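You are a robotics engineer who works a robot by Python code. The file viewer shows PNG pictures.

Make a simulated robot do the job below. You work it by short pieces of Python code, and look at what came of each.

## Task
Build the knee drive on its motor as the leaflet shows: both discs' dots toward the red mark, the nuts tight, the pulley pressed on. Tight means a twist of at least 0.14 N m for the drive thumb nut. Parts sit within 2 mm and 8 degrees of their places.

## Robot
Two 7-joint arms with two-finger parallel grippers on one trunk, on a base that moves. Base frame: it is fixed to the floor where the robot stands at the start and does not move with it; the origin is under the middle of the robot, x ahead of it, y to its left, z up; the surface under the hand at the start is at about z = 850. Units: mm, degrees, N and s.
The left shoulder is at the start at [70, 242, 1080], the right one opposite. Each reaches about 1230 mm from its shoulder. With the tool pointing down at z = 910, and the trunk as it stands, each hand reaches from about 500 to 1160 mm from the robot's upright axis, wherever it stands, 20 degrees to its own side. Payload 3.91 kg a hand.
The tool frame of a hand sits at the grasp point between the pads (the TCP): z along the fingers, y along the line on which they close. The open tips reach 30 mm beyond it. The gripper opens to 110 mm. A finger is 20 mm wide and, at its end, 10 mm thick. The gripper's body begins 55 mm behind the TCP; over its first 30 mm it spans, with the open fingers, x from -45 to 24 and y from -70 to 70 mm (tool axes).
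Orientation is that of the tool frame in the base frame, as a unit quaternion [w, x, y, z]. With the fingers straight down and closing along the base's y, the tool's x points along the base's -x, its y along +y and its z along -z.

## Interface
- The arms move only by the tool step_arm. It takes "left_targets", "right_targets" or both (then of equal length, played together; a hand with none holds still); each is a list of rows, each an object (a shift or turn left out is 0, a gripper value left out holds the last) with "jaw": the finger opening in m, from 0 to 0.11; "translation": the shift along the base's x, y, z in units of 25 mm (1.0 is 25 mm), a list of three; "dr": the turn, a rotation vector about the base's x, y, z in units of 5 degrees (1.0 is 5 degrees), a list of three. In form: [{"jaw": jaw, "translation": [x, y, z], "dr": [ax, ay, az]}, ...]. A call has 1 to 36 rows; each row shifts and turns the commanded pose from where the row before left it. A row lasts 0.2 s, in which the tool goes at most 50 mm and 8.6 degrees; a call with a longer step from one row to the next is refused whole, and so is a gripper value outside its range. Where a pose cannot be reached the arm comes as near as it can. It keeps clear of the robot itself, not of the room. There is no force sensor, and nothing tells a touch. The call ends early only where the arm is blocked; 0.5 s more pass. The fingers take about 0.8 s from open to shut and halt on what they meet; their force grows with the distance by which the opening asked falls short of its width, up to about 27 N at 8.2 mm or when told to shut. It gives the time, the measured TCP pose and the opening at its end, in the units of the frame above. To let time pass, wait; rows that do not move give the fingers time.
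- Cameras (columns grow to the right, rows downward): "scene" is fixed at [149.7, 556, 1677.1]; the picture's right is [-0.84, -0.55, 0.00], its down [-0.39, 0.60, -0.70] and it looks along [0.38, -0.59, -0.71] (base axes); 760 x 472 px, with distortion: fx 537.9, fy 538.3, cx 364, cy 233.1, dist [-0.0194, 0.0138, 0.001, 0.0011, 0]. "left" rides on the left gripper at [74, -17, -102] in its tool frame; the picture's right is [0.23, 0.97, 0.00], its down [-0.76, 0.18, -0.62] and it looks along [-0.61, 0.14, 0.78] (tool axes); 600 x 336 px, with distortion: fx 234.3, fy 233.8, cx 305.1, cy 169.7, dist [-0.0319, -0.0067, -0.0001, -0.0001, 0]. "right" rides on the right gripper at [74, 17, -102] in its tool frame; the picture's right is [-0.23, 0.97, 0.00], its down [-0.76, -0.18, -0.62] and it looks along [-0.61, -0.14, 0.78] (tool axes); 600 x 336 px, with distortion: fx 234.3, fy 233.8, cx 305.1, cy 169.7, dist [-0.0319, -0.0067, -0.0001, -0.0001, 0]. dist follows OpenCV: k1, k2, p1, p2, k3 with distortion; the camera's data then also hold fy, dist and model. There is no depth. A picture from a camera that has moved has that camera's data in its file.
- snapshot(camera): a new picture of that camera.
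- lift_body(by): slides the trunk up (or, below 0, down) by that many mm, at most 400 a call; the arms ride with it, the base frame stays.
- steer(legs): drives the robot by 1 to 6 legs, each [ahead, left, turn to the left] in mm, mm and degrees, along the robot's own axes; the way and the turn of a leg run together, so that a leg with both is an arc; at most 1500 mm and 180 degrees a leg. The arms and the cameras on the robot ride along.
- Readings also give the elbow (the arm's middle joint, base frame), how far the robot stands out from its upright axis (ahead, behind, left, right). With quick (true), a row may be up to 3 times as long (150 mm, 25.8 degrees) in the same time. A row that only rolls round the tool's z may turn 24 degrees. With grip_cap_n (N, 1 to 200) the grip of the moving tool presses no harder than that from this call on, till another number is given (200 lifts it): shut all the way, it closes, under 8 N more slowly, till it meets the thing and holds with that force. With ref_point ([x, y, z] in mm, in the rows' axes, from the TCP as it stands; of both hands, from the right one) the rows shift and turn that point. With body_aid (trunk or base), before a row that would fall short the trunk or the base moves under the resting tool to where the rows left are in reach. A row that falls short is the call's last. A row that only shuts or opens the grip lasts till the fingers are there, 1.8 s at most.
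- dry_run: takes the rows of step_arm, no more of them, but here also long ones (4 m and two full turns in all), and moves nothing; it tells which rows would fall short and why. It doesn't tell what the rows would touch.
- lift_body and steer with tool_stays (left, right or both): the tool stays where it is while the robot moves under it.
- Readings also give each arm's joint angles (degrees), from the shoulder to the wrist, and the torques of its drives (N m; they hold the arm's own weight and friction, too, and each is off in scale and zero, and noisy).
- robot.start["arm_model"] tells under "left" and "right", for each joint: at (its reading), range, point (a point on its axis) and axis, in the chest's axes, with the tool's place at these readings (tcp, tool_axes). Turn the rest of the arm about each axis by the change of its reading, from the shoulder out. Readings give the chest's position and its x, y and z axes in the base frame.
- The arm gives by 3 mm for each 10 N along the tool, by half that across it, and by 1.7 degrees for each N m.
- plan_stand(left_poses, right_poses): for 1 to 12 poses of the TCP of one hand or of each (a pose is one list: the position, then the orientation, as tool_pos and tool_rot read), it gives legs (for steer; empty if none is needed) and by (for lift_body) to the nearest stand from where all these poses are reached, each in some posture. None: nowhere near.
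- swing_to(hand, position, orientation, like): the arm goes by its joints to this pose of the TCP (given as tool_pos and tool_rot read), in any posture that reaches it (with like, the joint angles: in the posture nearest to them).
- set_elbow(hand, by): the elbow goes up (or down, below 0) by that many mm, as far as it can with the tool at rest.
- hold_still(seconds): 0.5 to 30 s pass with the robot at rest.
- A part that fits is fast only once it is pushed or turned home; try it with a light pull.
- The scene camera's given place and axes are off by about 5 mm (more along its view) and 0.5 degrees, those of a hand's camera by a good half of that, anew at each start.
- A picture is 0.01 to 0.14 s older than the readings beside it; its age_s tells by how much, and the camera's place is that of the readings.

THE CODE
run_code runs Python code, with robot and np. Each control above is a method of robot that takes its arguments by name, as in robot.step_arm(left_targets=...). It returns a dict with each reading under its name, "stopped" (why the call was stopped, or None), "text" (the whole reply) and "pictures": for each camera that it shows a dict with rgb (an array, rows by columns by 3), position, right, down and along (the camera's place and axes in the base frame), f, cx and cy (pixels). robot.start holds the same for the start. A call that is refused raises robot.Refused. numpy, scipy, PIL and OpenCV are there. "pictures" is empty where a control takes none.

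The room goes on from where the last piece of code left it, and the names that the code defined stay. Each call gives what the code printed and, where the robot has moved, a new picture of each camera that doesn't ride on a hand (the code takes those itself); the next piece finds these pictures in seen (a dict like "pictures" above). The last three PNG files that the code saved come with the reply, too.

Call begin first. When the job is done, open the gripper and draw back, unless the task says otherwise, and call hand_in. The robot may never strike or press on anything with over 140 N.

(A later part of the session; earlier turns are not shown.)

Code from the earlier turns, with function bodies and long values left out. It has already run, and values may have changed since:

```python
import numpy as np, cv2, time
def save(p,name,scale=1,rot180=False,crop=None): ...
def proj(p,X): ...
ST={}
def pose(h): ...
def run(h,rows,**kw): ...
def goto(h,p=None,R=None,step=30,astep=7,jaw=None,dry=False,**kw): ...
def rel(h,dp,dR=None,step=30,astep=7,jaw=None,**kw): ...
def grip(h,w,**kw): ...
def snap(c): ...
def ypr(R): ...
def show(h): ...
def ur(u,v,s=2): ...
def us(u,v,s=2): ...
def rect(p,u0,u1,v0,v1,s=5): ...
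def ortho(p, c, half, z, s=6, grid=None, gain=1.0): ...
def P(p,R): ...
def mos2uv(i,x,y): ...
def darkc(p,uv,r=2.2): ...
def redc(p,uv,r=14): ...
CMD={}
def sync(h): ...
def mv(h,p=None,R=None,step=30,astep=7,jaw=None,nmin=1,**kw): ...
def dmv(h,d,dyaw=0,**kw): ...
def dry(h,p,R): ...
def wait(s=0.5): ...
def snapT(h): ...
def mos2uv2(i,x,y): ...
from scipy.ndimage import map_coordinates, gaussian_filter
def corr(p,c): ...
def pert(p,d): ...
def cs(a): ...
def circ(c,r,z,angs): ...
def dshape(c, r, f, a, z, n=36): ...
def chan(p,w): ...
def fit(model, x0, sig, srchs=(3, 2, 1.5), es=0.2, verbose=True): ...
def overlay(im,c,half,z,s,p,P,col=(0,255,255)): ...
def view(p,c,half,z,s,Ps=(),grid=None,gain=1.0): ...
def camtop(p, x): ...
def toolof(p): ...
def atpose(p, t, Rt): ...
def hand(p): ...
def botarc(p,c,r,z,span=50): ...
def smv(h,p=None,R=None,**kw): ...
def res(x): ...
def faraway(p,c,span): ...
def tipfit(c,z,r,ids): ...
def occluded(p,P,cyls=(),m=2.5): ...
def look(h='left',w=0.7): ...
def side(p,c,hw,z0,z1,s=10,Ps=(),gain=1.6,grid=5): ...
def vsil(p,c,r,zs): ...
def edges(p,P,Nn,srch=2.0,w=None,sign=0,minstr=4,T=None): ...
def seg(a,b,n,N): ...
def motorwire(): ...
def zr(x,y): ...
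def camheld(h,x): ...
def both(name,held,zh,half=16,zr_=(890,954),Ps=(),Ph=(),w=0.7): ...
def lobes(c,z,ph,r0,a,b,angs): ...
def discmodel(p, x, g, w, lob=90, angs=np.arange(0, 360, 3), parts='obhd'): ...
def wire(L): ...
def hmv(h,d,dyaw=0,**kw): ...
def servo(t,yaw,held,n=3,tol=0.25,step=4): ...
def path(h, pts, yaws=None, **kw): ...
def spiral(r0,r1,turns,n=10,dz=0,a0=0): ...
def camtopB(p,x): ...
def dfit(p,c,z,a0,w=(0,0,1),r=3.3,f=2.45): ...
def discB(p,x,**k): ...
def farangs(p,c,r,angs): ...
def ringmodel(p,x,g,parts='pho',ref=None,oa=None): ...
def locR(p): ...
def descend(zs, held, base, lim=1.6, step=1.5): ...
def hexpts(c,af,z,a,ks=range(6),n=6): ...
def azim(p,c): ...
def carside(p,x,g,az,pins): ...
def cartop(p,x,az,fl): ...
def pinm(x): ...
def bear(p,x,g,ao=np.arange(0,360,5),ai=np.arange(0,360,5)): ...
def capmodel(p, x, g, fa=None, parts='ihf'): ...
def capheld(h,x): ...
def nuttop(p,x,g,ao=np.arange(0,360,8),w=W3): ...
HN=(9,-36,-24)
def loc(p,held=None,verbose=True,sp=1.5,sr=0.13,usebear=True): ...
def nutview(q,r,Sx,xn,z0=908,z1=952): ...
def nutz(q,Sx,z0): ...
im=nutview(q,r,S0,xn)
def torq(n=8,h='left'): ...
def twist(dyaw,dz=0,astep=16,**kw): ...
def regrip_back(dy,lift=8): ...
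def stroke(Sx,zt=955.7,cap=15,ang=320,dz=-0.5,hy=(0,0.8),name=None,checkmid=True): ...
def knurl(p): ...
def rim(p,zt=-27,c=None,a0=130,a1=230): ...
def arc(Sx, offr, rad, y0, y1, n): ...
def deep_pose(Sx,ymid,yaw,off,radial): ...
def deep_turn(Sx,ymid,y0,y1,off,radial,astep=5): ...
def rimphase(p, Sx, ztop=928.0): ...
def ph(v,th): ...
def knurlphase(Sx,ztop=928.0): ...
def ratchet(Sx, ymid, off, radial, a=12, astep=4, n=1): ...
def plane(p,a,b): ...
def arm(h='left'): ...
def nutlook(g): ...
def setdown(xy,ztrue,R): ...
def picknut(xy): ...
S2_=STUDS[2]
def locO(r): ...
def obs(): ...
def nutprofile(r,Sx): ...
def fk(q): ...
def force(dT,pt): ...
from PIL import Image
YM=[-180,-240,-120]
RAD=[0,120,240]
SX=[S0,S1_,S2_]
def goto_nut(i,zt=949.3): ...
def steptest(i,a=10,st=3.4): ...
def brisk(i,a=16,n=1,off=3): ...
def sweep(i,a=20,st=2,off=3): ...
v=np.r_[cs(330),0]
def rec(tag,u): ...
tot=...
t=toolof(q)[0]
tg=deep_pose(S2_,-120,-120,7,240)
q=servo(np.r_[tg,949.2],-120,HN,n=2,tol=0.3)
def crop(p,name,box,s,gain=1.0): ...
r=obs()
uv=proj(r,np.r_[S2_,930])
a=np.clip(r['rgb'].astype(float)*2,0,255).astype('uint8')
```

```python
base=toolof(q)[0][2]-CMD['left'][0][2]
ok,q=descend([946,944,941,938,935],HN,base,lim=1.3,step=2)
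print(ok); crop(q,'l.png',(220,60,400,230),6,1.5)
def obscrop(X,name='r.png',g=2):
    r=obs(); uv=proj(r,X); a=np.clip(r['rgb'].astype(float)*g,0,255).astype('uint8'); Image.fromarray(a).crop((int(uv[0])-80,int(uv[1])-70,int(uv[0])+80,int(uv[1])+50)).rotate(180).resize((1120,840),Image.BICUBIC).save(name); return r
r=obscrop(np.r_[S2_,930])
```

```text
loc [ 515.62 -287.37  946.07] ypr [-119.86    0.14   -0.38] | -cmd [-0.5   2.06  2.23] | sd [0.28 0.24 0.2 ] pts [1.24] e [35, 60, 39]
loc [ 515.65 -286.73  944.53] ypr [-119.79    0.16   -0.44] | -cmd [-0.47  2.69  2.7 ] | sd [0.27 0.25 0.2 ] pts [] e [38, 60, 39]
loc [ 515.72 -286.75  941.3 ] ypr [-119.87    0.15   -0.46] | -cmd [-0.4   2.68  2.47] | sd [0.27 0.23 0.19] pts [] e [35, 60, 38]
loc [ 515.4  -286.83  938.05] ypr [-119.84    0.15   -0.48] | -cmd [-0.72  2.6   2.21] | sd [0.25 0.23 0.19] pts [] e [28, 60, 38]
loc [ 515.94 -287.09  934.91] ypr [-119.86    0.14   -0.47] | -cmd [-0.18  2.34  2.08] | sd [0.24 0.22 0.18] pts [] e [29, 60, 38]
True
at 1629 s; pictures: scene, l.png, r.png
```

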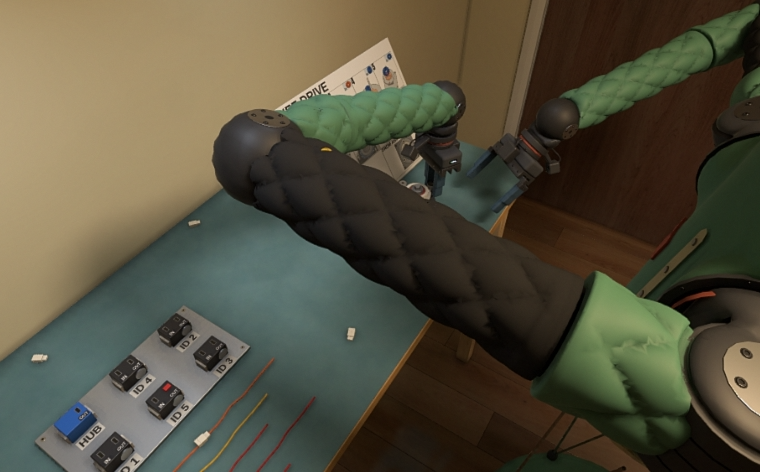

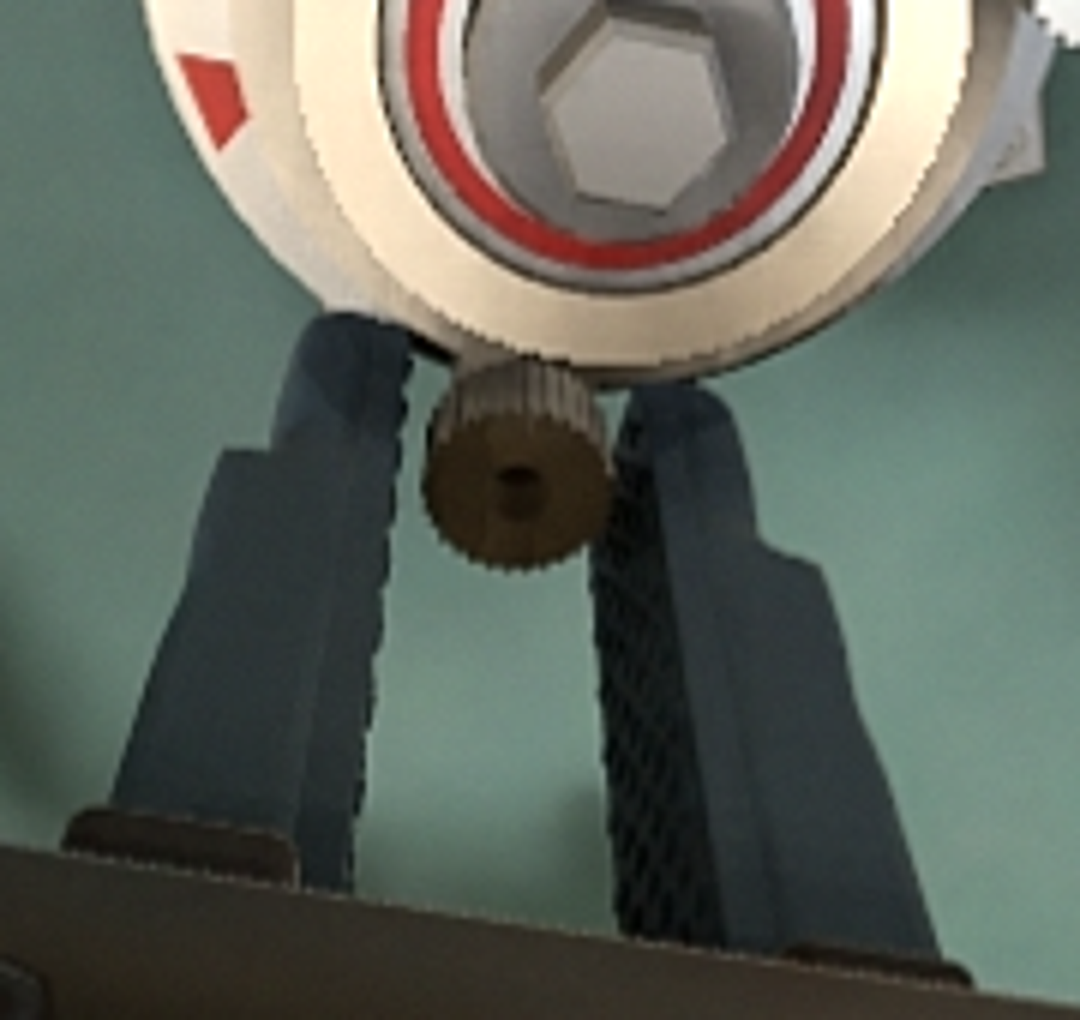

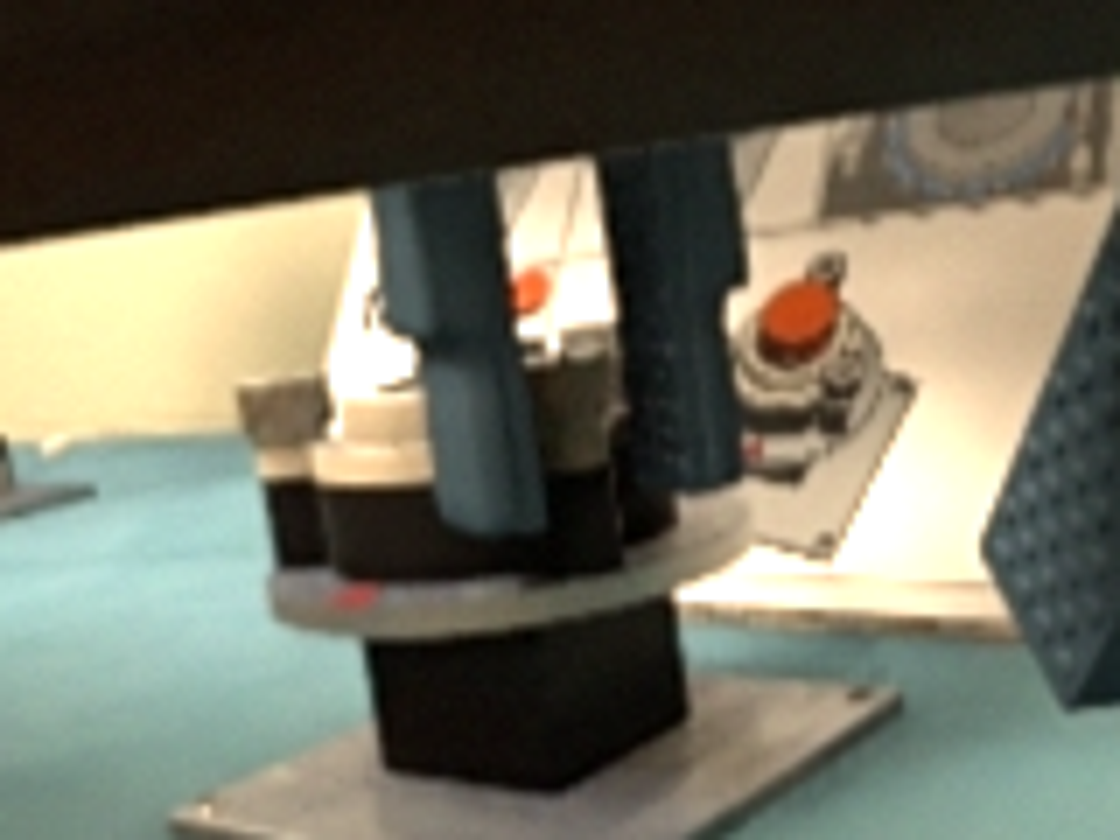

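```python
def steptest(i,a=10,st=3.4,off=3):
    Sx=SX[i]; ym=YM[i]; out=[]
    y=ym
    def rd():
        T=ST['left_joint torques']
        th,v,q,x=rimphase(look(w=0.5),Sx,928.0); return (round(y,1),round(ypr(toolof(q)[1])[0],2),)+ph(v,th)+(ST['left_width'],T[6])
    out.append(rd())
    deep_turn(Sx,ym,ym,ym+a,off,RAD[i],astep=6); grip('left',0)
    y=ym+a
    out.append(rd())
    n=int(round(2*a/st))
    for y1 in np.linspace(ym+a,ym-a,n+1)[1:]:
        deep_turn(Sx,ym,y,y1,off,RAD[i],astep=4); y=y1; out.append(rd())
    grip('left',21); out.append(rd())
    deep_turn(Sx,ym,y,ym,off,RAD[i],astep=6); y=ym; out.append(rd())
    for o in out: print([float(v) for v in o])
steptest(2,a=9,st=3,off=7)
```

```text
[-120.0, -119.87, 0.35, 3.4, 21.4, 0.04]
[-111.0, -111.04, 0.32, -2.8, 15.5, -0.08]
[-114.0, -113.83, 0.13, 4.4, 15.7, -0.05]
[-117.0, -116.64, 0.19, 4.7, 15.8, -0.05]
[-120.0, -119.81, 0.48, 4.0, 15.8, -0.13]
[-123.0, -122.7, 0.43, 2.5, 15.8, -0.15]
[-126.0, -125.9, 0.59, 1.3, 15.7, -0.08]
[-129.0, -128.85, 0.75, 2.1, 15.6, -0.03]
[-129.0, -128.87, 0.73, 2.4, 20.8, -0.06]
[-120.0, -120.27, 0.53, 2.1, 20.8, 0.06]
at 1640 s; pictures: scene
```

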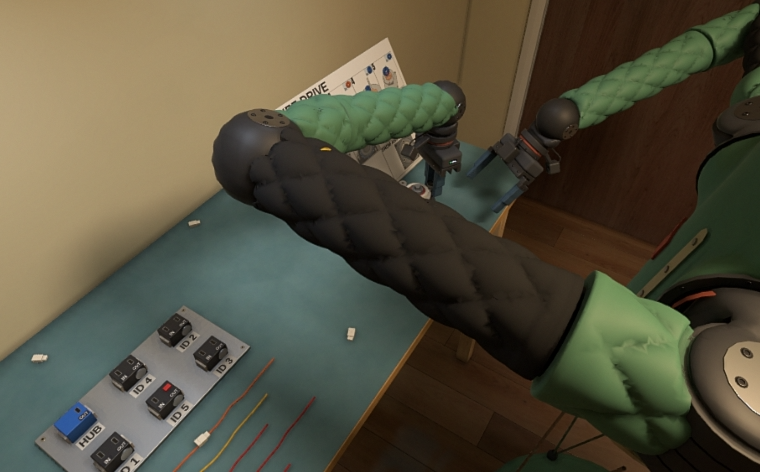

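```python
u=np.r_[cs(240),0]; w_=np.r_[cs(150),0]
dmv('left',[0,0,12],step=4); dmv('left',14*u,step=5); grip('left',0)
tg=S2_+21*cs(240)-3*cs(150)
q=servo(np.r_[tg,947.5],-120,None,n=2,tol=0.3)
T0=torq(5)[0]
q=loc(look(w=0)); off0=toolof(q)[0]-CMD['left'][0]
def rec2(tag,Sx,u,w_,n=2,zc=923):
    T=torq(n)[0]; q=loc(look(w=0),None,verbose=False); t,Rt=toolof(q)
    pt=np.r_[Sx,zc]+8*u; F=force(T-T0,pt); tip=t+Rt.apply([0,0,t[2]-zc])-np.r_[Sx,zc]; g=t-CMD['left'][0]-off0
    print(tag,'w',ST['left_width'],'F push %.1f drag %.1f z %.1f'%(-F@u,F@w_,F[2]),'| axis at out %.1f along %.1f | give %.1f %.1f %.1f'%(tip@u,tip@w_,g@u,g@w_,g[2]),'ypr',ypr(Rt),'T',np.round((T-T0)[4:],2),ST['stopped'])
    return F,tip,q
rec2('free',S2_,u,w_)
for k in range(3):
    dmv('left',-3*u); F,tip,q=rec2('in',S2_,u,w_)
crop(q,'l.png',(220,60,400,230),6,1.5)
```

```text
loc [ 508.76 -298.69  947.41] ypr [-119.78    0.17   -0.43] | -cmd [-0.36  2.86  2.57] | sd [0.23 0.23 0.22] pts [0.8, 0.05] e [49, 44, 30]
loc [ 511.74 -300.78  947.91] ypr [-120.31    0.15   -0.49] | -cmd [-0.03  2.64  2.98] | sd [0.2  0.24 0.19] pts [1.08, 0.09, 0.06] e [50, 40, 28]
loc [ 511.68 -300.12  947.29] ypr [-120.3     0.17   -0.51] | -cmd [0.25 3.08 2.78] | sd [0.19 0.23 0.18] pts [1.16, 0.05, 0.02] e [50, 42, 29]
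loc [ 511.67 -300.14  947.3 ] ypr [-120.31    0.16   -0.51] | -cmd [0.24 3.06 2.78] | sd [0.19 0.23 0.18] pts [1.15, 0.03, 0.03] e [50, 42, 29]
free w 0.2 F push -0.1 drag -0.0 z -0.9 | axis at out 20.6 along -2.8 | give -0.0 0.0 -0.0 ypr [-120.3     0.17   -0.51] T [ 0.    0.01 -0.15] None
in w 0.2 F push 2.1 drag -0.4 z -1.0 | axis at out 18.3 along -2.4 | give 0.6 0.4 0.6 ypr [-120.32    0.24   -0.48] T [-0.23 -0.36 -0.02] None
in w 0.2 F push 8.5 drag -0.4 z -1.1 | axis at out 18.2 along -2.5 | give 3.4 0.4 0.6 ypr [-119.95    0.61   -0.43] T [-0.74 -1.68 -0.08] None
dev left [-3.03 -4.2   2.28] 0.985162241215937 time: 1653.0
in w 0.2 F push 17.8 drag 0.9 z -1.1 | axis at out 18.1 along -2.5 | give 6.1 0.4 0.6 ypr [-120.      1.17   -0.34] T [-1.24 -3.68  0.  ] None
at 1654 s; pictures: scene, l.png
```

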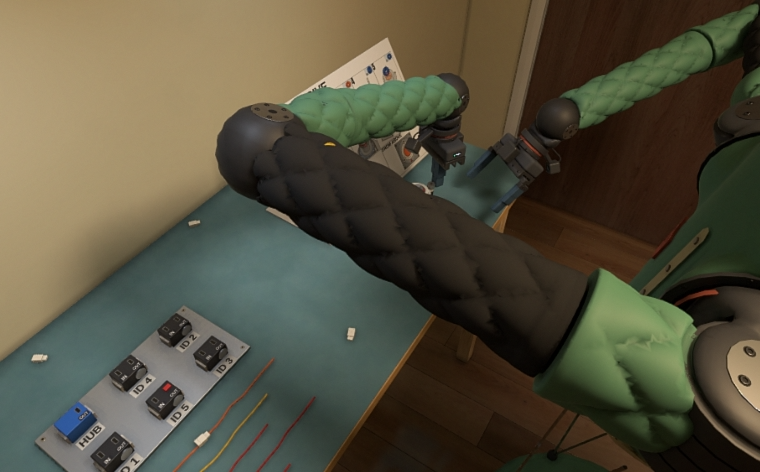

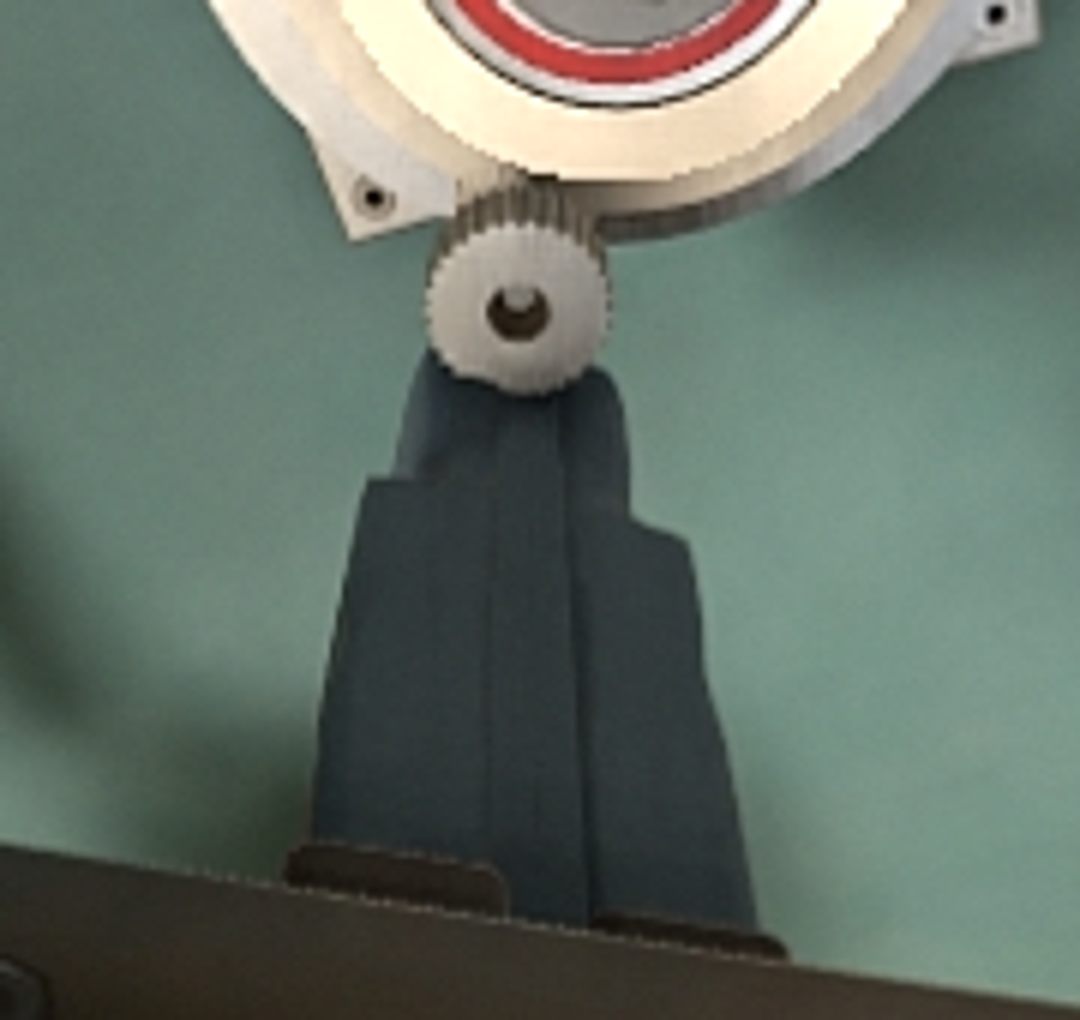

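```python
for k in range(9):
    dmv('left',1.3*w_); F,tip,q=rec2('slide',S2_,u,w_)
    if tip@w_>5.2 or tip@u<17.3: break
crop(q,'l.png',(220,60,400,230),6,1.5)
```

```text
dev left [-0.81 -4.95  3.78] 1.180812905033536 time: 1654.4
slide w 0.2 F push 20.2 drag 3.7 z -0.3 | axis at out 18.0 along -2.5 | give 6.0 -0.8 0.7 ypr [-120.03    1.25   -0.18] T [-0.89 -4.42  0.01] None
dev left [-0.98 -4.3   2.88] 1.135462688833682 time: 1655.9
slide w 0.2 F push 18.8 drag 4.7 z -0.9 | axis at out 18.0 along -1.3 | give 6.0 -1.0 0.6 ypr [-120.04    1.15   -0.14] T [-0.57 -4.24 -0.  ] None
dev left [-1.66 -3.15  4.18] 1.1962737923387026 time: 1657.4
slide w 0.2 F push 18.9 drag 5.1 z -1.0 | axis at out 18.0 along -0.2 | give 6.0 -1.2 0.6 ypr [-120.12    1.16   -0.11] T [-0.48 -4.27  0.04] None
dev left [-0.63 -3.6   4.18] 1.2447339881025337 time: 1658.7
slide w 0.2 F push 19.2 drag 7.6 z -0.3 | axis at out 18.0 along 0.0 | give 6.0 -2.1 0.5 ypr [-120.18    1.17    0.05] T [ 0.   -4.53  0.09] None
dev left [-2.3  -3.95  3.68] 1.1225874875957293 time: 1660.3
slide w 0.2 F push 17.9 drag 3.9 z -1.2 | axis at out 18.1 along 3.1 | give 6.1 -0.5 0.6 ypr [-120.13    1.11   -0.21] T [-0.58 -3.98  0.05] None
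dev left [-1.48 -4.4   3.68] 1.274633003775605 time: 1661.7
slide w 0.2 F push 16.5 drag 3.7 z -0.6 | axis at out 17.9 along 4.3 | give 6.0 -0.6 0.6 ypr [-120.15    1.05   -0.21] T [-0.51 -3.66 -0.04] None
dev left [-2.25 -4.75  3.68] 1.2327706002522902 time: 1663.3
slide w 0.2 F push 17.0 drag 4.4 z -0.9 | axis at out 17.9 along 5.2 | give 5.9 -0.9 0.6 ypr [-120.17    1.06   -0.2 ] T [-0.4  -3.83  0.07] None
at 1664 s; pictures: scene, l.png
```

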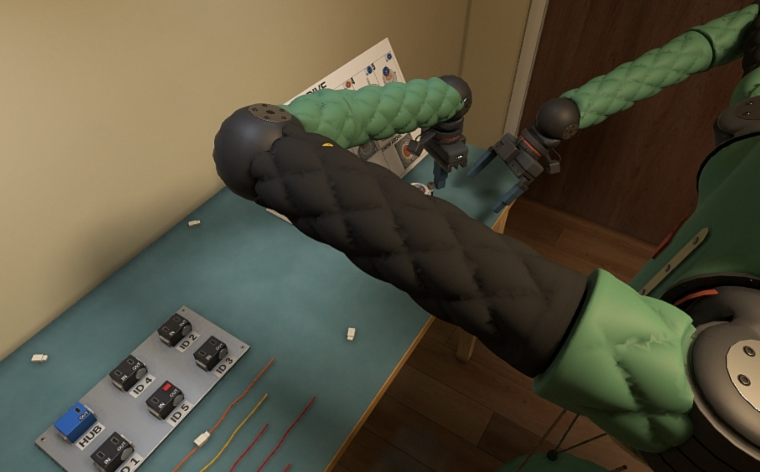

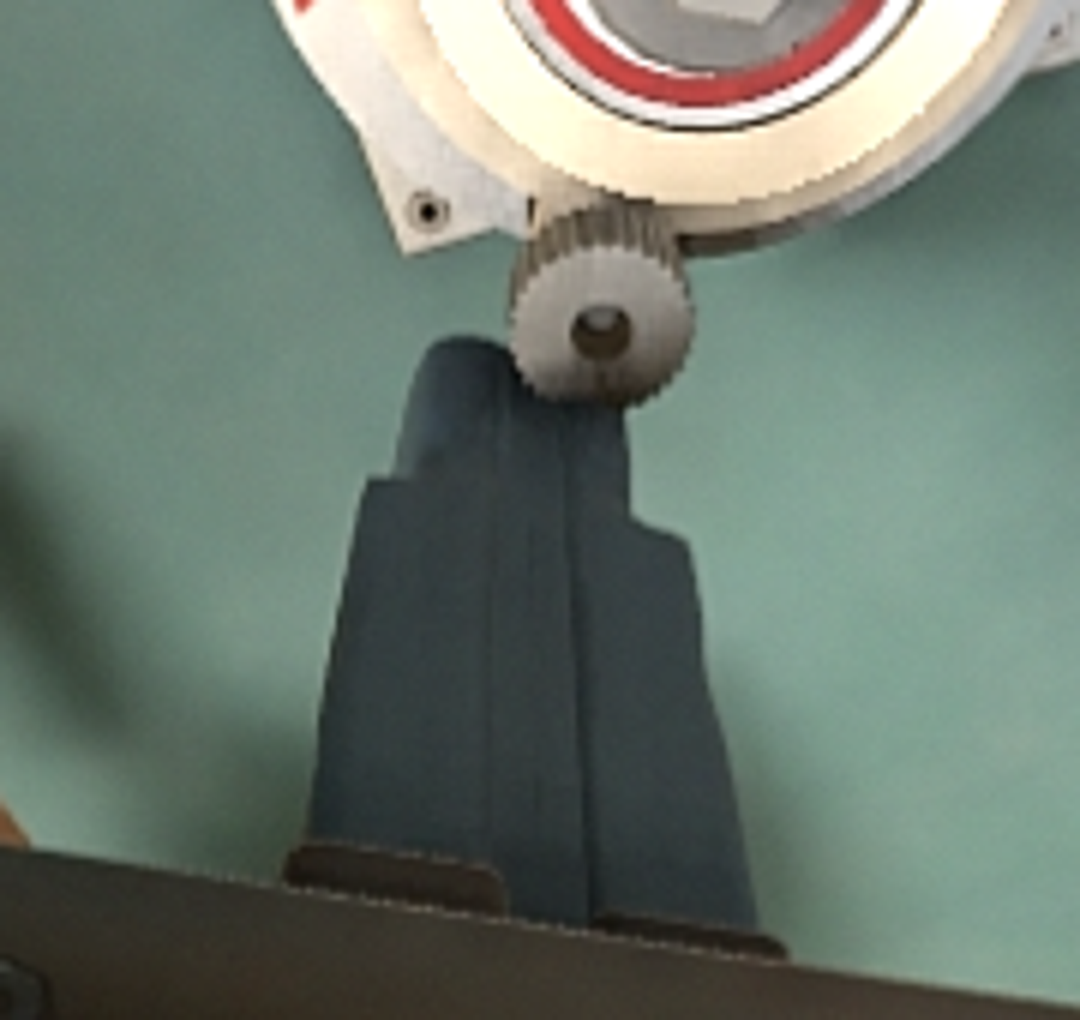

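```python
dmv('left',12*u,step=3)
PHI=300; n_=np.r_[cs(PHI),0]; t_=np.r_[cs(PHI-90),0]
tg=S2_+22*n_[:2]-6.5*t_[:2]
dmv('left',[0,0,25],step=8)
q=loc(look(w=0.5)); t=toolof(q)[0]
dmv('left',[tg[0]-t[0],tg[1]-t[1],0],-30,step=8)
q=servo(np.r_[tg,962],-150,None,n=2,tol=0.3)
dmv('left',[0,0,-14],step=4)
q=servo(np.r_[tg,948],-150,None,n=2,tol=0.3)
T0=torq(5)[0]
q=loc(look(w=0)); off0=toolof(q)[0]-CMD['left'][0]
import builtins
rec2('free',S2_,n_,t_)
for k in range(3):
    dmv('left',-3*n_); F,tip,q=rec2('in',S2_,n_,t_)
crop(q,'l.png',(220,60,400,230),6,1.5)
```

```text
loc [ 501.78 -299.13  972.14] ypr [-119.91    0.27   -0.4 ] | -cmd [-0.27  2.12  2.62] | sd [0.27 0.3  0.26] pts [0.12, 0.08, 0.12] e [45, 38, 25]
loc [ 535.9  -296.08  972.09] ypr [-150.04    0.29   -0.12] | -cmd [-0.31  2.71  2.57] | sd [0.3  0.37 0.23] pts [0.24] e [35, 60, 39]
loc [ 535.72 -296.37  962.26] ypr [-150.04    0.29   -0.16] | -cmd [-0.52  3.01  2.83] | sd [0.27 0.34 0.21] pts [0.16] e [31, 60, 38]
loc [ 536.18 -296.53  961.61] ypr [-150.08    0.26   -0.13] | -cmd [-0.28  3.16  2.44] | sd [0.29 0.36 0.21] pts [0.19] e [31, 60, 38]
loc [ 536.47 -296.86  947.53] ypr [-150.1     0.28   -0.18] | -cmd [0.01 2.82 2.36] | sd [0.26 0.3  0.18] pts [0.12] e [28, 60, 33]
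loc [ 535.69 -296.67  948.02] ypr [-150.06    0.29   -0.16] | -cmd [-0.24  2.83  2.39] | sd [0.25 0.3  0.19] pts [0.16] e [28, 60, 35]
loc [ 535.66 -296.69  947.97] ypr [-150.07    0.28   -0.17] | -cmd [-0.27  2.8   2.34] | sd [0.25 0.3  0.19] pts [0.17] e [28, 60, 36]
free w 0.2 F push -0.3 drag 0.1 z -0.1 | axis at out 21.7 along -6.1 | give -0.1 -0.0 0.1 ypr [-150.07    0.32   -0.14] T [0.01 0.06 0.13] None
in w 0.2 F push -0.3 drag -0.3 z -0.9 | axis at out 19.0 along -5.6 | give 0.2 0.6 -0.3 ypr [-150.08    0.31   -0.19] T [-0.1   0.01  0.01] None
in w 0.2 F push 2.7 drag 0.5 z -0.3 | axis at out 17.1 along -5.8 | give 1.2 0.3 0.1 ypr [-149.98    0.37    0.03] T [ 0.44 -0.39  0.05] None
in w 0.2 F push 11.7 drag -0.3 z -1.0 | axis at out 16.5 along -5.8 | give 3.4 0.4 0.3 ypr [-149.79   -0.03    0.67] T [ 1.38 -2.15 -0.02] None
at 1683 s; pictures: scene, l.png
```

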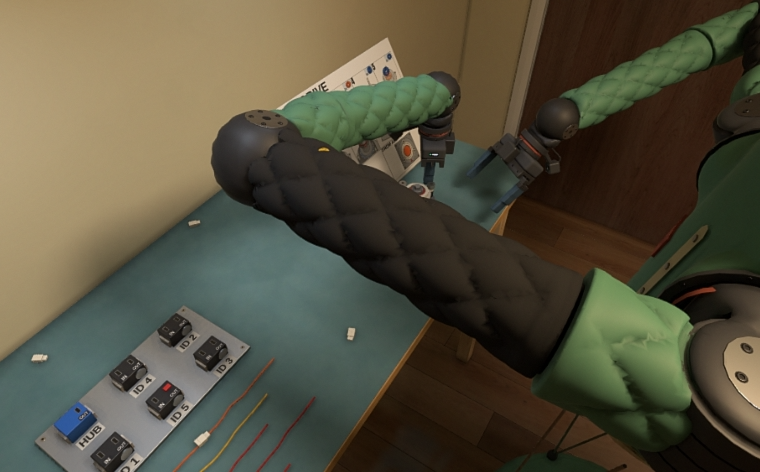

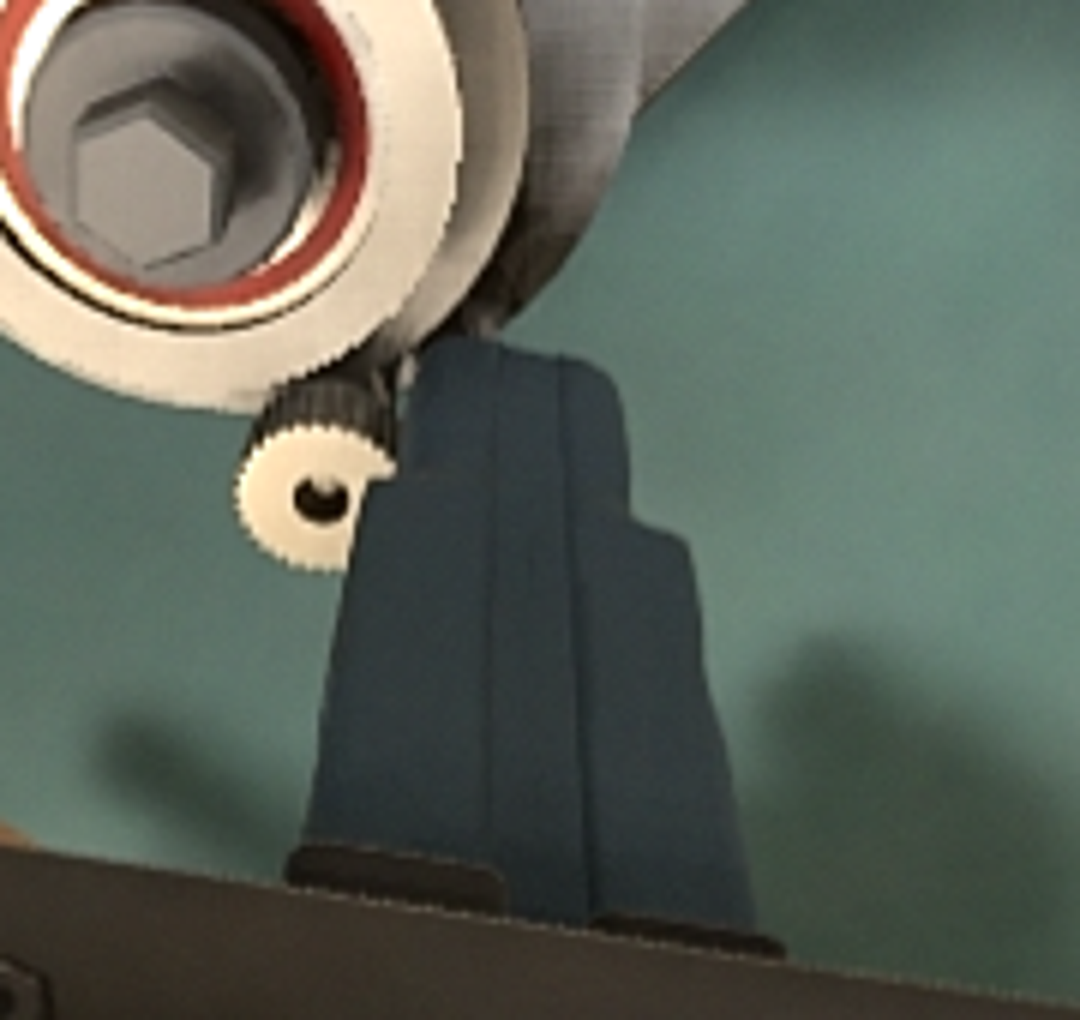

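```python
dmv('left',-1*n_)
for k in range(12):
    dmv('left',1.3*t_); F,tip,q=rec2('slide',S2_,n_,t_)
    if tip@t_>6 or tip@n_<15.5: break
```

```text
dev left [ 2.37 -3.87  1.96] 0.7824484884285777 time: 1683.4
dev left [ 3.39 -3.12  1.96] 0.83908916496775 time: 1683.7
slide w 0.2 F push 14.8 drag 2.8 z -0.3 | axis at out 16.3 along -5.8 | give 4.1 -0.8 0.2 ypr [-149.74   -0.17    0.82] T [ 2.29 -2.31  0.01] None
dev left [ 4.42 -2.47  2.06] 0.7861031048781089 time: 1685.2
slide w 0.2 F push 15.1 drag 8.1 z 0.3 | axis at out 16.3 along -5.7 | give 4.1 -1.9 0.2 ypr [-149.73   -0.43    0.83] T [ 3.24 -1.65 -0.02] None
dev left [4.05 0.18 2.86] 0.8633796356711361 time: 1686.6
slide w 0.2 F push 14.5 drag 10.5 z -1.5 | axis at out 16.4 along -5.8 | give 4.2 -3.2 0.4 ypr [-149.67   -0.51    0.78] T [ 3.62 -1.22 -0.01] None
dev left [4.97 0.83 2.86] 0.9571988484039773 time: 1688.0
slide w 0.2 F push 17.5 drag 13.3 z -0.5 | axis at out 16.3 along -5.6 | give 4.0 -4.2 0.5 ypr [-149.66   -0.73    0.96] T [ 4.44 -1.38  0.07] None
dev left [5.8  1.38 2.96] 1.2954719961850922 time: 1689.4
slide w 0.2 F push 17.9 drag 15.7 z 0.2 | axis at out 16.2 along -5.4 | give 3.9 -5.3 0.5 ypr [-149.72   -0.83    1.  ] T [ 4.92 -1.11 -0.02] None
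dev left [7.12 0.23 2.66] 1.3979042327925375 time: 1690.7
slide w 0.2 F push 17.4 drag 17.3 z -0.9 | axis at out 16.3 along -5.0 | give 3.9 -6.1 0.6 ypr [-149.77   -0.94    0.99] T [ 5.16 -0.82  0.06] None
dev left [6.75 0.38 3.36] 1.4427898998869384 time: 1692.2
slide w 0.2 F push 17.3 drag 17.4 z -1.5 | axis at out 16.3 along -3.4 | give 4.0 -5.8 0.3 ypr [-149.82   -1.      0.93] T [ 5.16 -0.74  0.1 ] None
dev left [6.37 0.43 2.56] 1.4427898998869384 time: 1693.8
slide w 0.2 F push 17.8 drag 17.2 z -0.1 | axis at out 16.3 along -1.9 | give 3.9 -5.6 0.7 ypr [-149.91   -0.94    1.  ] T [ 5.22 -0.87  0.16] None
dev left [7.   0.98 2.66] 1.487540474833285 time: 1695.1
slide w 0.2 F push 17.6 drag 17.7 z 0.3 | axis at out 16.3 along -1.5 | give 4.0 -6.5 0.7 ypr [-149.91   -1.01    0.99] T [ 5.28 -0.74  0.06] None
dev left [7.93 1.43 3.46] 1.487540474833285 time: 1696.6
slide w 0.2 F push 17.5 drag 17.4 z -0.8 | axis at out 16.3 along 0.0 | give 4.0 -6.3 0.9 ypr [-149.93   -0.93    1.02] T [ 5.2  -0.77  0.16] None
dev left [8.55 0.48 3.36] 1.487540474833285 time: 1698.2
slide w 0.2 F push 16.9 drag 17.1 z -1.0 | axis at out 16.3 along 1.8 | give 4.0 -5.8 0.8 ypr [-150.08   -0.98    0.94] T [ 5.11 -0.66  0.09] None
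dev left [9.28 0.93 3.46] 1.487540474833285 time: 1699.5
slide w 0.2 F push 17.3 drag 18.1 z -1.4 | axis at out 16.4 along 2.1 | give 4.1 -6.8 1.0 ypr [-150.11   -1.02    0.94] T [ 5.31 -0.6   0.17] None
at 1701 s; pictures: scene
```

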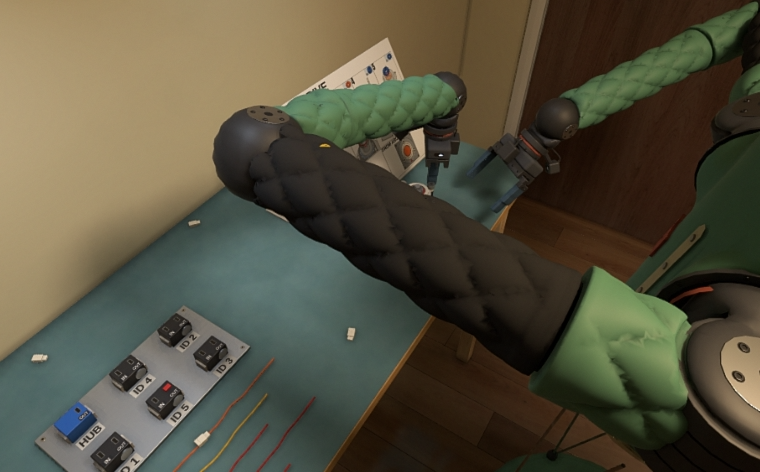

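```python
def topphase(q,Sx,n_,ztop=928.0):
    g=q['rgb'].astype(float).mean(2); th=np.arange(0,360,0.5); az=azim(q,Sx); phi=np.degrees(np.arctan2(n_[1],n_[0]))
    out=[]
    for mode in (0,1):
        if mode==0:
            k=abs((th-az+180)%360-180)<38
            P=[circ(Sx,8.2,z,th)[0] for z in np.linspace(ztop-6,ztop-1,8)]
        else:
            k=abs((th-phi)%360-180)<55
            P=[circ(Sx,r,ztop,th)[0] for r in np.linspace(7.6,8.5,6)]
        v=np.mean([map_coordinates(g,proj(q,X)[:,::-1].T,order=3) for X in P],0); v=v-gaussian_filter(v,10,mode='wrap'); v[~k]=0
        out.append(ph(v,th))
    return out
import io,contextlib
def qmv(d,**k):
    with contextlib.redirect_stdout(io.StringIO()): return dmv('left',d,**k)
print(topphase(q,S2_,n_))
qmv(-6*t_,step=3); F,tip,q=rec2('relax',S2_,n_,t_); print(topphase(q,S2_,n_))
qmv(7*n_,step=3); F,tip,q=rec2('off',S2_,n_,t_); print(topphase(q,S2_,n_))
qmv((-6.5-tip@t_)*t_,step=3); F,tip,q=rec2('start',S2_,n_,t_); print(topphase(q,S2_,n_))
qmv(-(tip@n_-16.3+7)*n_,step=2); F,tip,q=rec2('push',S2_,n_,t_); print(topphase(q,S2_,n_))
qmv(4*t_,step=2); F,tip,q=rec2('drag',S2_,n_,t_); print(topphase(q,S2_,n_))
for k in range(7):
    qmv(1.0*t_); F,tip,q=rec2('drag',S2_,n_,t_); print('     ',topphase(q,S2_,n_))
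    if tip@t_>3 or tip@n_<15.3 or ST['stopped']: break
crop(q,'l.png',(220,60,400,230),6,1.5)
```

```text
[(0.38, -0.4), (0.65, -0.1)]
relax w 0.2 F push 19.2 drag 3.9 z -0.9 | axis at out 16.3 along 2.2 | give 4.0 -1.0 0.9 ypr [-149.97   -0.29    1.06] T [ 3.15 -2.87  0.04] None
[(0.45, 0.5), (0.63, -0.5)]
off w 0.2 F push -0.1 drag 0.5 z -0.3 | axis at out 18.6 along 3.0 | give -0.3 -0.3 0.2 ypr [-149.94   -0.09   -0.07] T [0.08 0.08 0.02] None
[(0.44, -0.4), (0.66, -0.7)]
start w 0.2 F push -0.1 drag 0.6 z 0.3 | axis at out 18.7 along -6.3 | give -0.1 -0.1 -0.5 ypr [-149.96   -0.11   -0.1 ] T [ 0.1   0.11 -0.04] None
[(0.27, 0.6), (0.63, -0.4)]
push w 0.2 F push 21.5 drag 0.9 z 2.0 | axis at out 16.0 along -6.6 | give 6.0 -0.4 0.1 ypr [-149.65   -0.12    1.22] T [ 2.8  -3.73 -0.13] None
[(0.52, -0.4), (0.59, -0.7)]
drag w 0.2 F push 22.3 drag 8.3 z 0.5 | axis at out 16.0 along -6.6 | give 6.0 -4.3 0.1 ypr [-149.66   -0.38    1.18] T [ 4.13 -2.89 -0.02] None
[(0.53, 0.1), (0.62, -0.7)]
drag w 0.2 F push 22.5 drag 10.6 z 1.3 | axis at out 16.0 along -6.6 | give 6.0 -5.2 0.1 ypr [-149.64   -0.49    1.19] T [ 4.56 -2.6  -0.02] None
      [(0.48, 0.4), (0.66, -0.7)]
drag w 0.2 F push 21.6 drag 12.7 z -0.0 | axis at out 16.0 along -6.5 | give 6.0 -6.1 0.1 ypr [-149.69   -0.64    1.14] T [ 4.85 -2.19  0.06] None
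      [(0.42, 0.7), (0.64, -0.7)]
drag w 0.2 F push 24.6 drag 15.7 z -0.2 | axis at out 15.9 along -6.4 | give 5.8 -6.9 0.2 ypr [-149.67   -0.81    1.35] T [ 5.75 -2.3   0.14] None
      [(0.43, 1.0), (0.54, -0.3)]
drag w 0.2 F push 22.3 drag 17.7 z -0.0 | axis at out 15.9 along -6.3 | give 5.9 -7.7 0.1 ypr [-149.77   -0.94    1.15] T [ 5.81 -1.61 -0.03] None
      [(0.38, -0.3), (0.51, -1.1)]
drag w 0.2 F push 23.9 drag 20.1 z -0.2 | axis at out 15.9 along -6.2 | give 5.8 -8.6 0.3 ypr [-149.75   -1.11    1.33] T [ 6.39 -1.56  0.16] None
      [(0.46, -0.8), (0.51, -2.3)]
drag w 0.2 F push 23.8 drag 22.2 z 0.3 | axis at out 15.8 along -6.1 | give 5.8 -9.4 0.4 ypr [-149.79   -1.26    1.33] T [ 6.77 -1.24  0.05] None
      [(0.45, -1.4), (0.59, -2.4)]
drag w 0.2 F push 23.3 drag 24.5 z 0.7 | axis at out 15.9 along -6.0 | give 5.8 -10.2 0.3 ypr [-149.8    -1.35    1.29] T [ 7.09 -0.85  0.09] None
      [(0.41, -2.3), (0.62, -3.4)]
at 1719 s; pictures: scene, l.png
```

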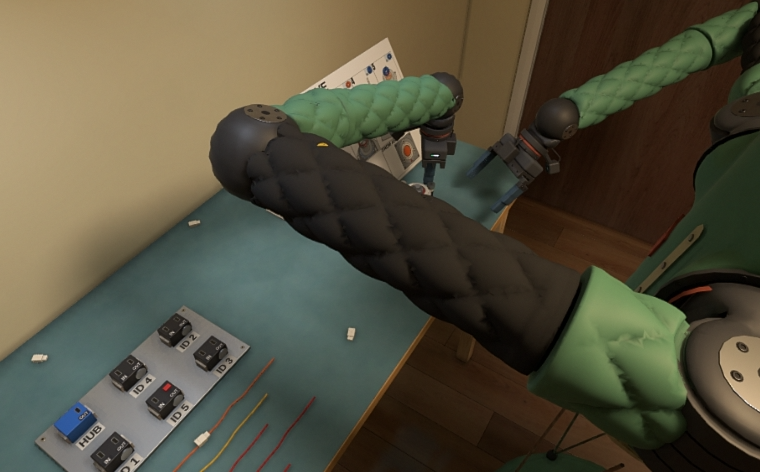

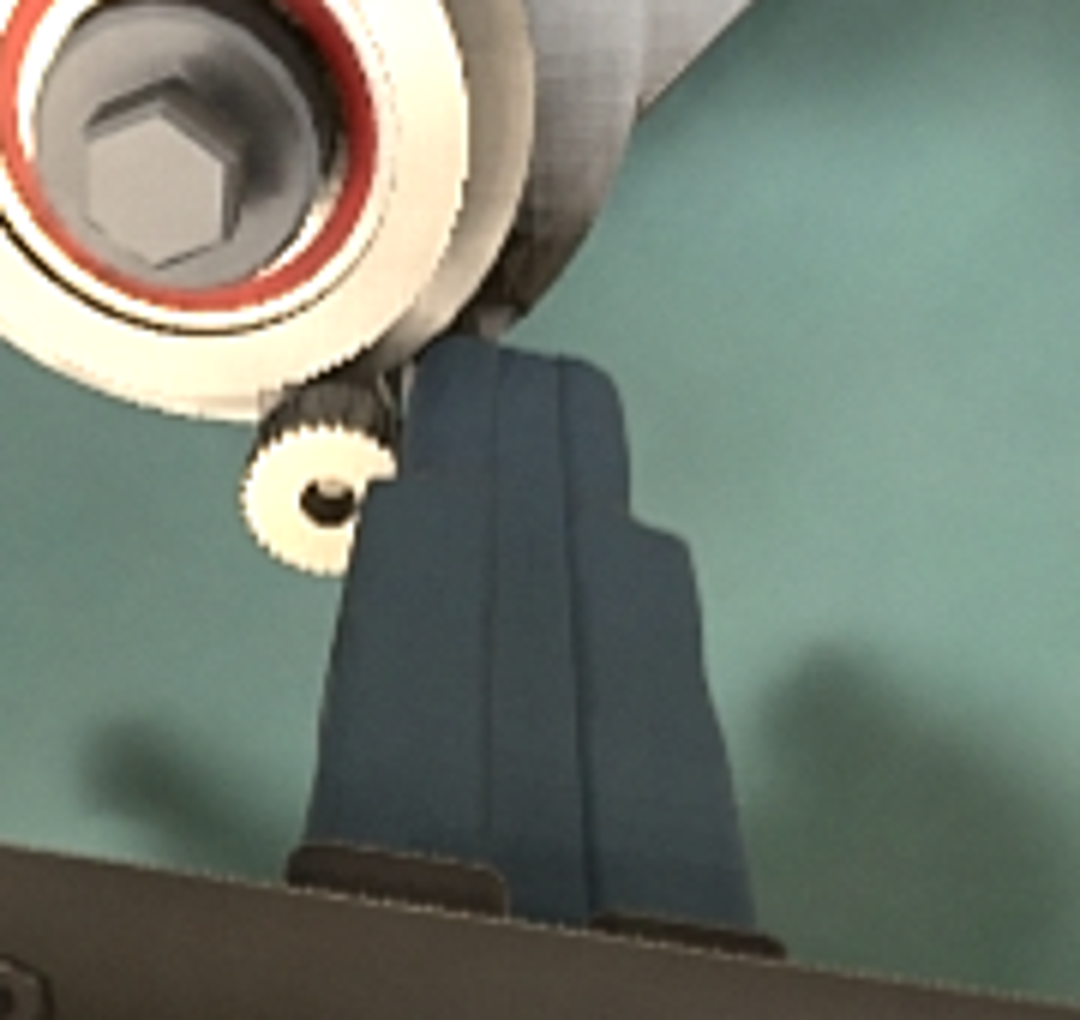

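```python
qmv(-0.7*n_+1.0*t_); F,tip,q=rec2('drag',S2_,n_,t_); print('     ',topphase(q,S2_,n_))
qmv(1.0*t_); F,tip,q=rec2('drag',S2_,n_,t_); print('     ',topphase(q,S2_,n_))
g=toolof(q)[0]-CMD['left'][0]-off0
qmv((g@t_+2)*t_,step=3); F,tip,q=rec2('relax',S2_,n_,t_); print(topphase(q,S2_,n_))
qmv(10*n_,step=3); F,tip,q=rec2('off',S2_,n_,t_); print(topphase(q,S2_,n_))
qmv((-6.3-tip@t_)*t_+(18.7-tip@n_)*n_,step=3); F,tip,q=rec2('start',S2_,n_,t_); print(topphase(q,S2_,n_))
```

```text
drag w 0.2 F push 26.5 drag 27.1 z 0.0 | axis at out 15.8 along -5.8 | give 6.4 -10.9 0.4 ypr [-149.78   -1.6     1.46] T [ 7.9  -1.02  0.22] None
      [(0.42, -4.8), (0.6, -4.8)]
drag w 0.2 F push 26.4 drag 29.9 z 0.2 | axis at out 15.8 along -5.7 | give 6.3 -11.8 0.5 ypr [-149.76   -1.68    1.47] T [ 8.39 -0.61  0.21] None
      [(0.44, -5.6), (0.6, -5.3)]
relax w 0.2 F push 25.7 drag 7.2 z 0.5 | axis at out 15.9 along -5.5 | give 6.5 -2.3 0.3 ypr [-149.7   -0.7    1.4] T [ 4.44 -3.55 -0.14] None
[(0.5, 5.6), (0.65, 5.9)]
off w 0.2 F push -0.1 drag 0.1 z 0.6 | axis at out 18.4 along -2.8 | give -0.4 0.2 0.2 ypr [-149.9    -0.08   -0.08] T [0.01 0.04 0.06] None
[(0.48, -4.2), (0.62, 5.8)]
start w 0.2 F push -0.2 drag 0.2 z -0.5 | axis at out 19.0 along -6.8 | give -0.1 -0.3 -0.2 ypr [-149.91   -0.09   -0.07] T [ 0.02  0.08 -0.02] None
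[(0.46, -4.3), (0.58, 5.1)]
at 1728 s; pictures: scene
```

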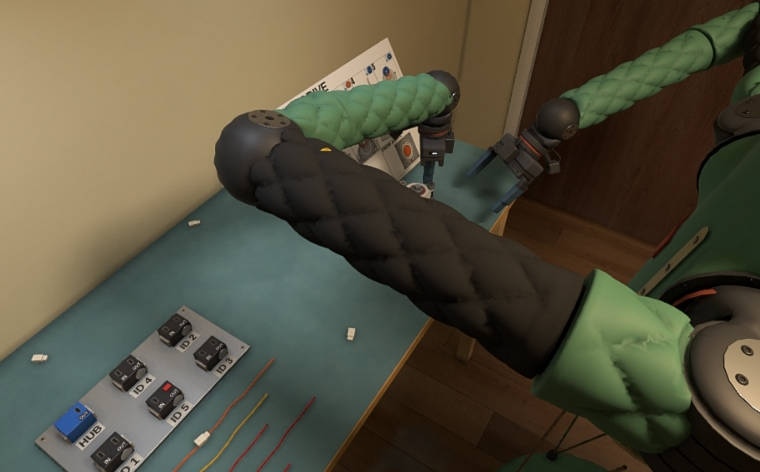

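```python
def roll_goto(i,PHI,yaw,dyaw,al=-4.5):
    global T0,off0
    Sx=SX[i]; n_=np.r_[cs(PHI),0]; t_=np.r_[cs(PHI-90),0]
    tg=Sx+20.5*n_[:2]+al*t_[:2]
    dmv('left',[0,0,30],step=8)
    q=loc(look(w=0.5),verbose=False); t=toolof(q)[0]
    dmv('left',[tg[0]-t[0],tg[1]-t[1],0],dyaw,step=8)
    q=servo(np.r_[tg,970],yaw,None,n=2,tol=0.4)
    dmv('left',[0,0,-12],step=4); q=loc(look(w=0.5))
    t=toolof(q)[0]; dmv('left',np.r_[tg,948]-t,step=3)
    T0=torq(5)[0]
    q=loc(look(w=0)); off0=toolof(q)[0]-CMD['left'][0]
    return n_,t_,q
def roll(i,n_,t_,pen=7.5,goal=25,nmax=16):
    Sx=SX[i]
    F,tip,q=rec2('free',Sx,n_,t_); print('     ',topphase(q,Sx,n_))
    qmv(-(tip@n_-16.3+pen)*n_,step=2); F,tip,q=rec2('push',Sx,n_,t_); print('     ',topphase(q,Sx,n_))
    if -F@n_<22:
        qmv(-(24+F@n_)/3.3*n_,step=2); F,tip,q=rec2('push',Sx,n_,t_)
    qmv(3*t_,step=2); F,tip,q=rec2('drag',Sx,n_,t_); print('     ',topphase(q,Sx,n_))
    for k in range(nmax):
        qmv(1.0*t_); F,tip,q=rec2('drag',Sx,n_,t_); print('     ',topphase(q,Sx,n_))
        if tip@t_>4 or tip@n_<15.0 or ST['stopped'] or F@t_>goal: break
    g=toolof(q)[0]-CMD['left'][0]-off0
    qmv((g@t_+1.5)*t_,step=3); F,tip,q=rec2('relax',Sx,n_,t_); g=toolof(q)[0]-CMD['left'][0]-off0
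    qmv((g@n_+4)*n_,step=3); F,tip,q=rec2('off',Sx,n_,t_); print('     ',topphase(q,Sx,n_))
    return q
qmv(2*n_)
n_,t_,q=roll_goto(0,60,-30,120)
print(ST['left_joint angles'],ST['left_elbow'])
crop(q,'l.png',(200,40,420,230),5,1.3)
```

```text
loc [ 581.86 -229.34  977.68] ypr [-30.03  -0.45  -0.52] | -cmd [1.81 3.3  2.05] | sd [0.39 0.35 0.28] pts [0.05] e [39, 60, 40]
loc [ 579.86 -229.92  970.22] ypr [-30.14  -0.57  -0.48] | -cmd [2.   3.07 2.27] | sd [0.24 0.25 0.2 ] pts [0.09, 0.05] e [37, 60, 38]
loc [ 579.93 -230.35  958.06] ypr [-30.16  -0.56  -0.49] | -cmd [2.07 2.64 2.11] | sd [0.22 0.22 0.18] pts [0.06, 0.06] e [26, 60, 38]
loc [ 579.41 -229.26  947.65] ypr [-30.16  -0.61  -0.49] | -cmd [1.82 3.07 1.76] | sd [0.2  0.21 0.16] pts [0.07, 0.05] e [25, 60, 38]
[100.6, 7.3, -111.6, 99.6, 97.6, -68.3, 58.7] [523.6, 238.9, 1319.8]
at 1742 s; pictures: scene, l.png
```

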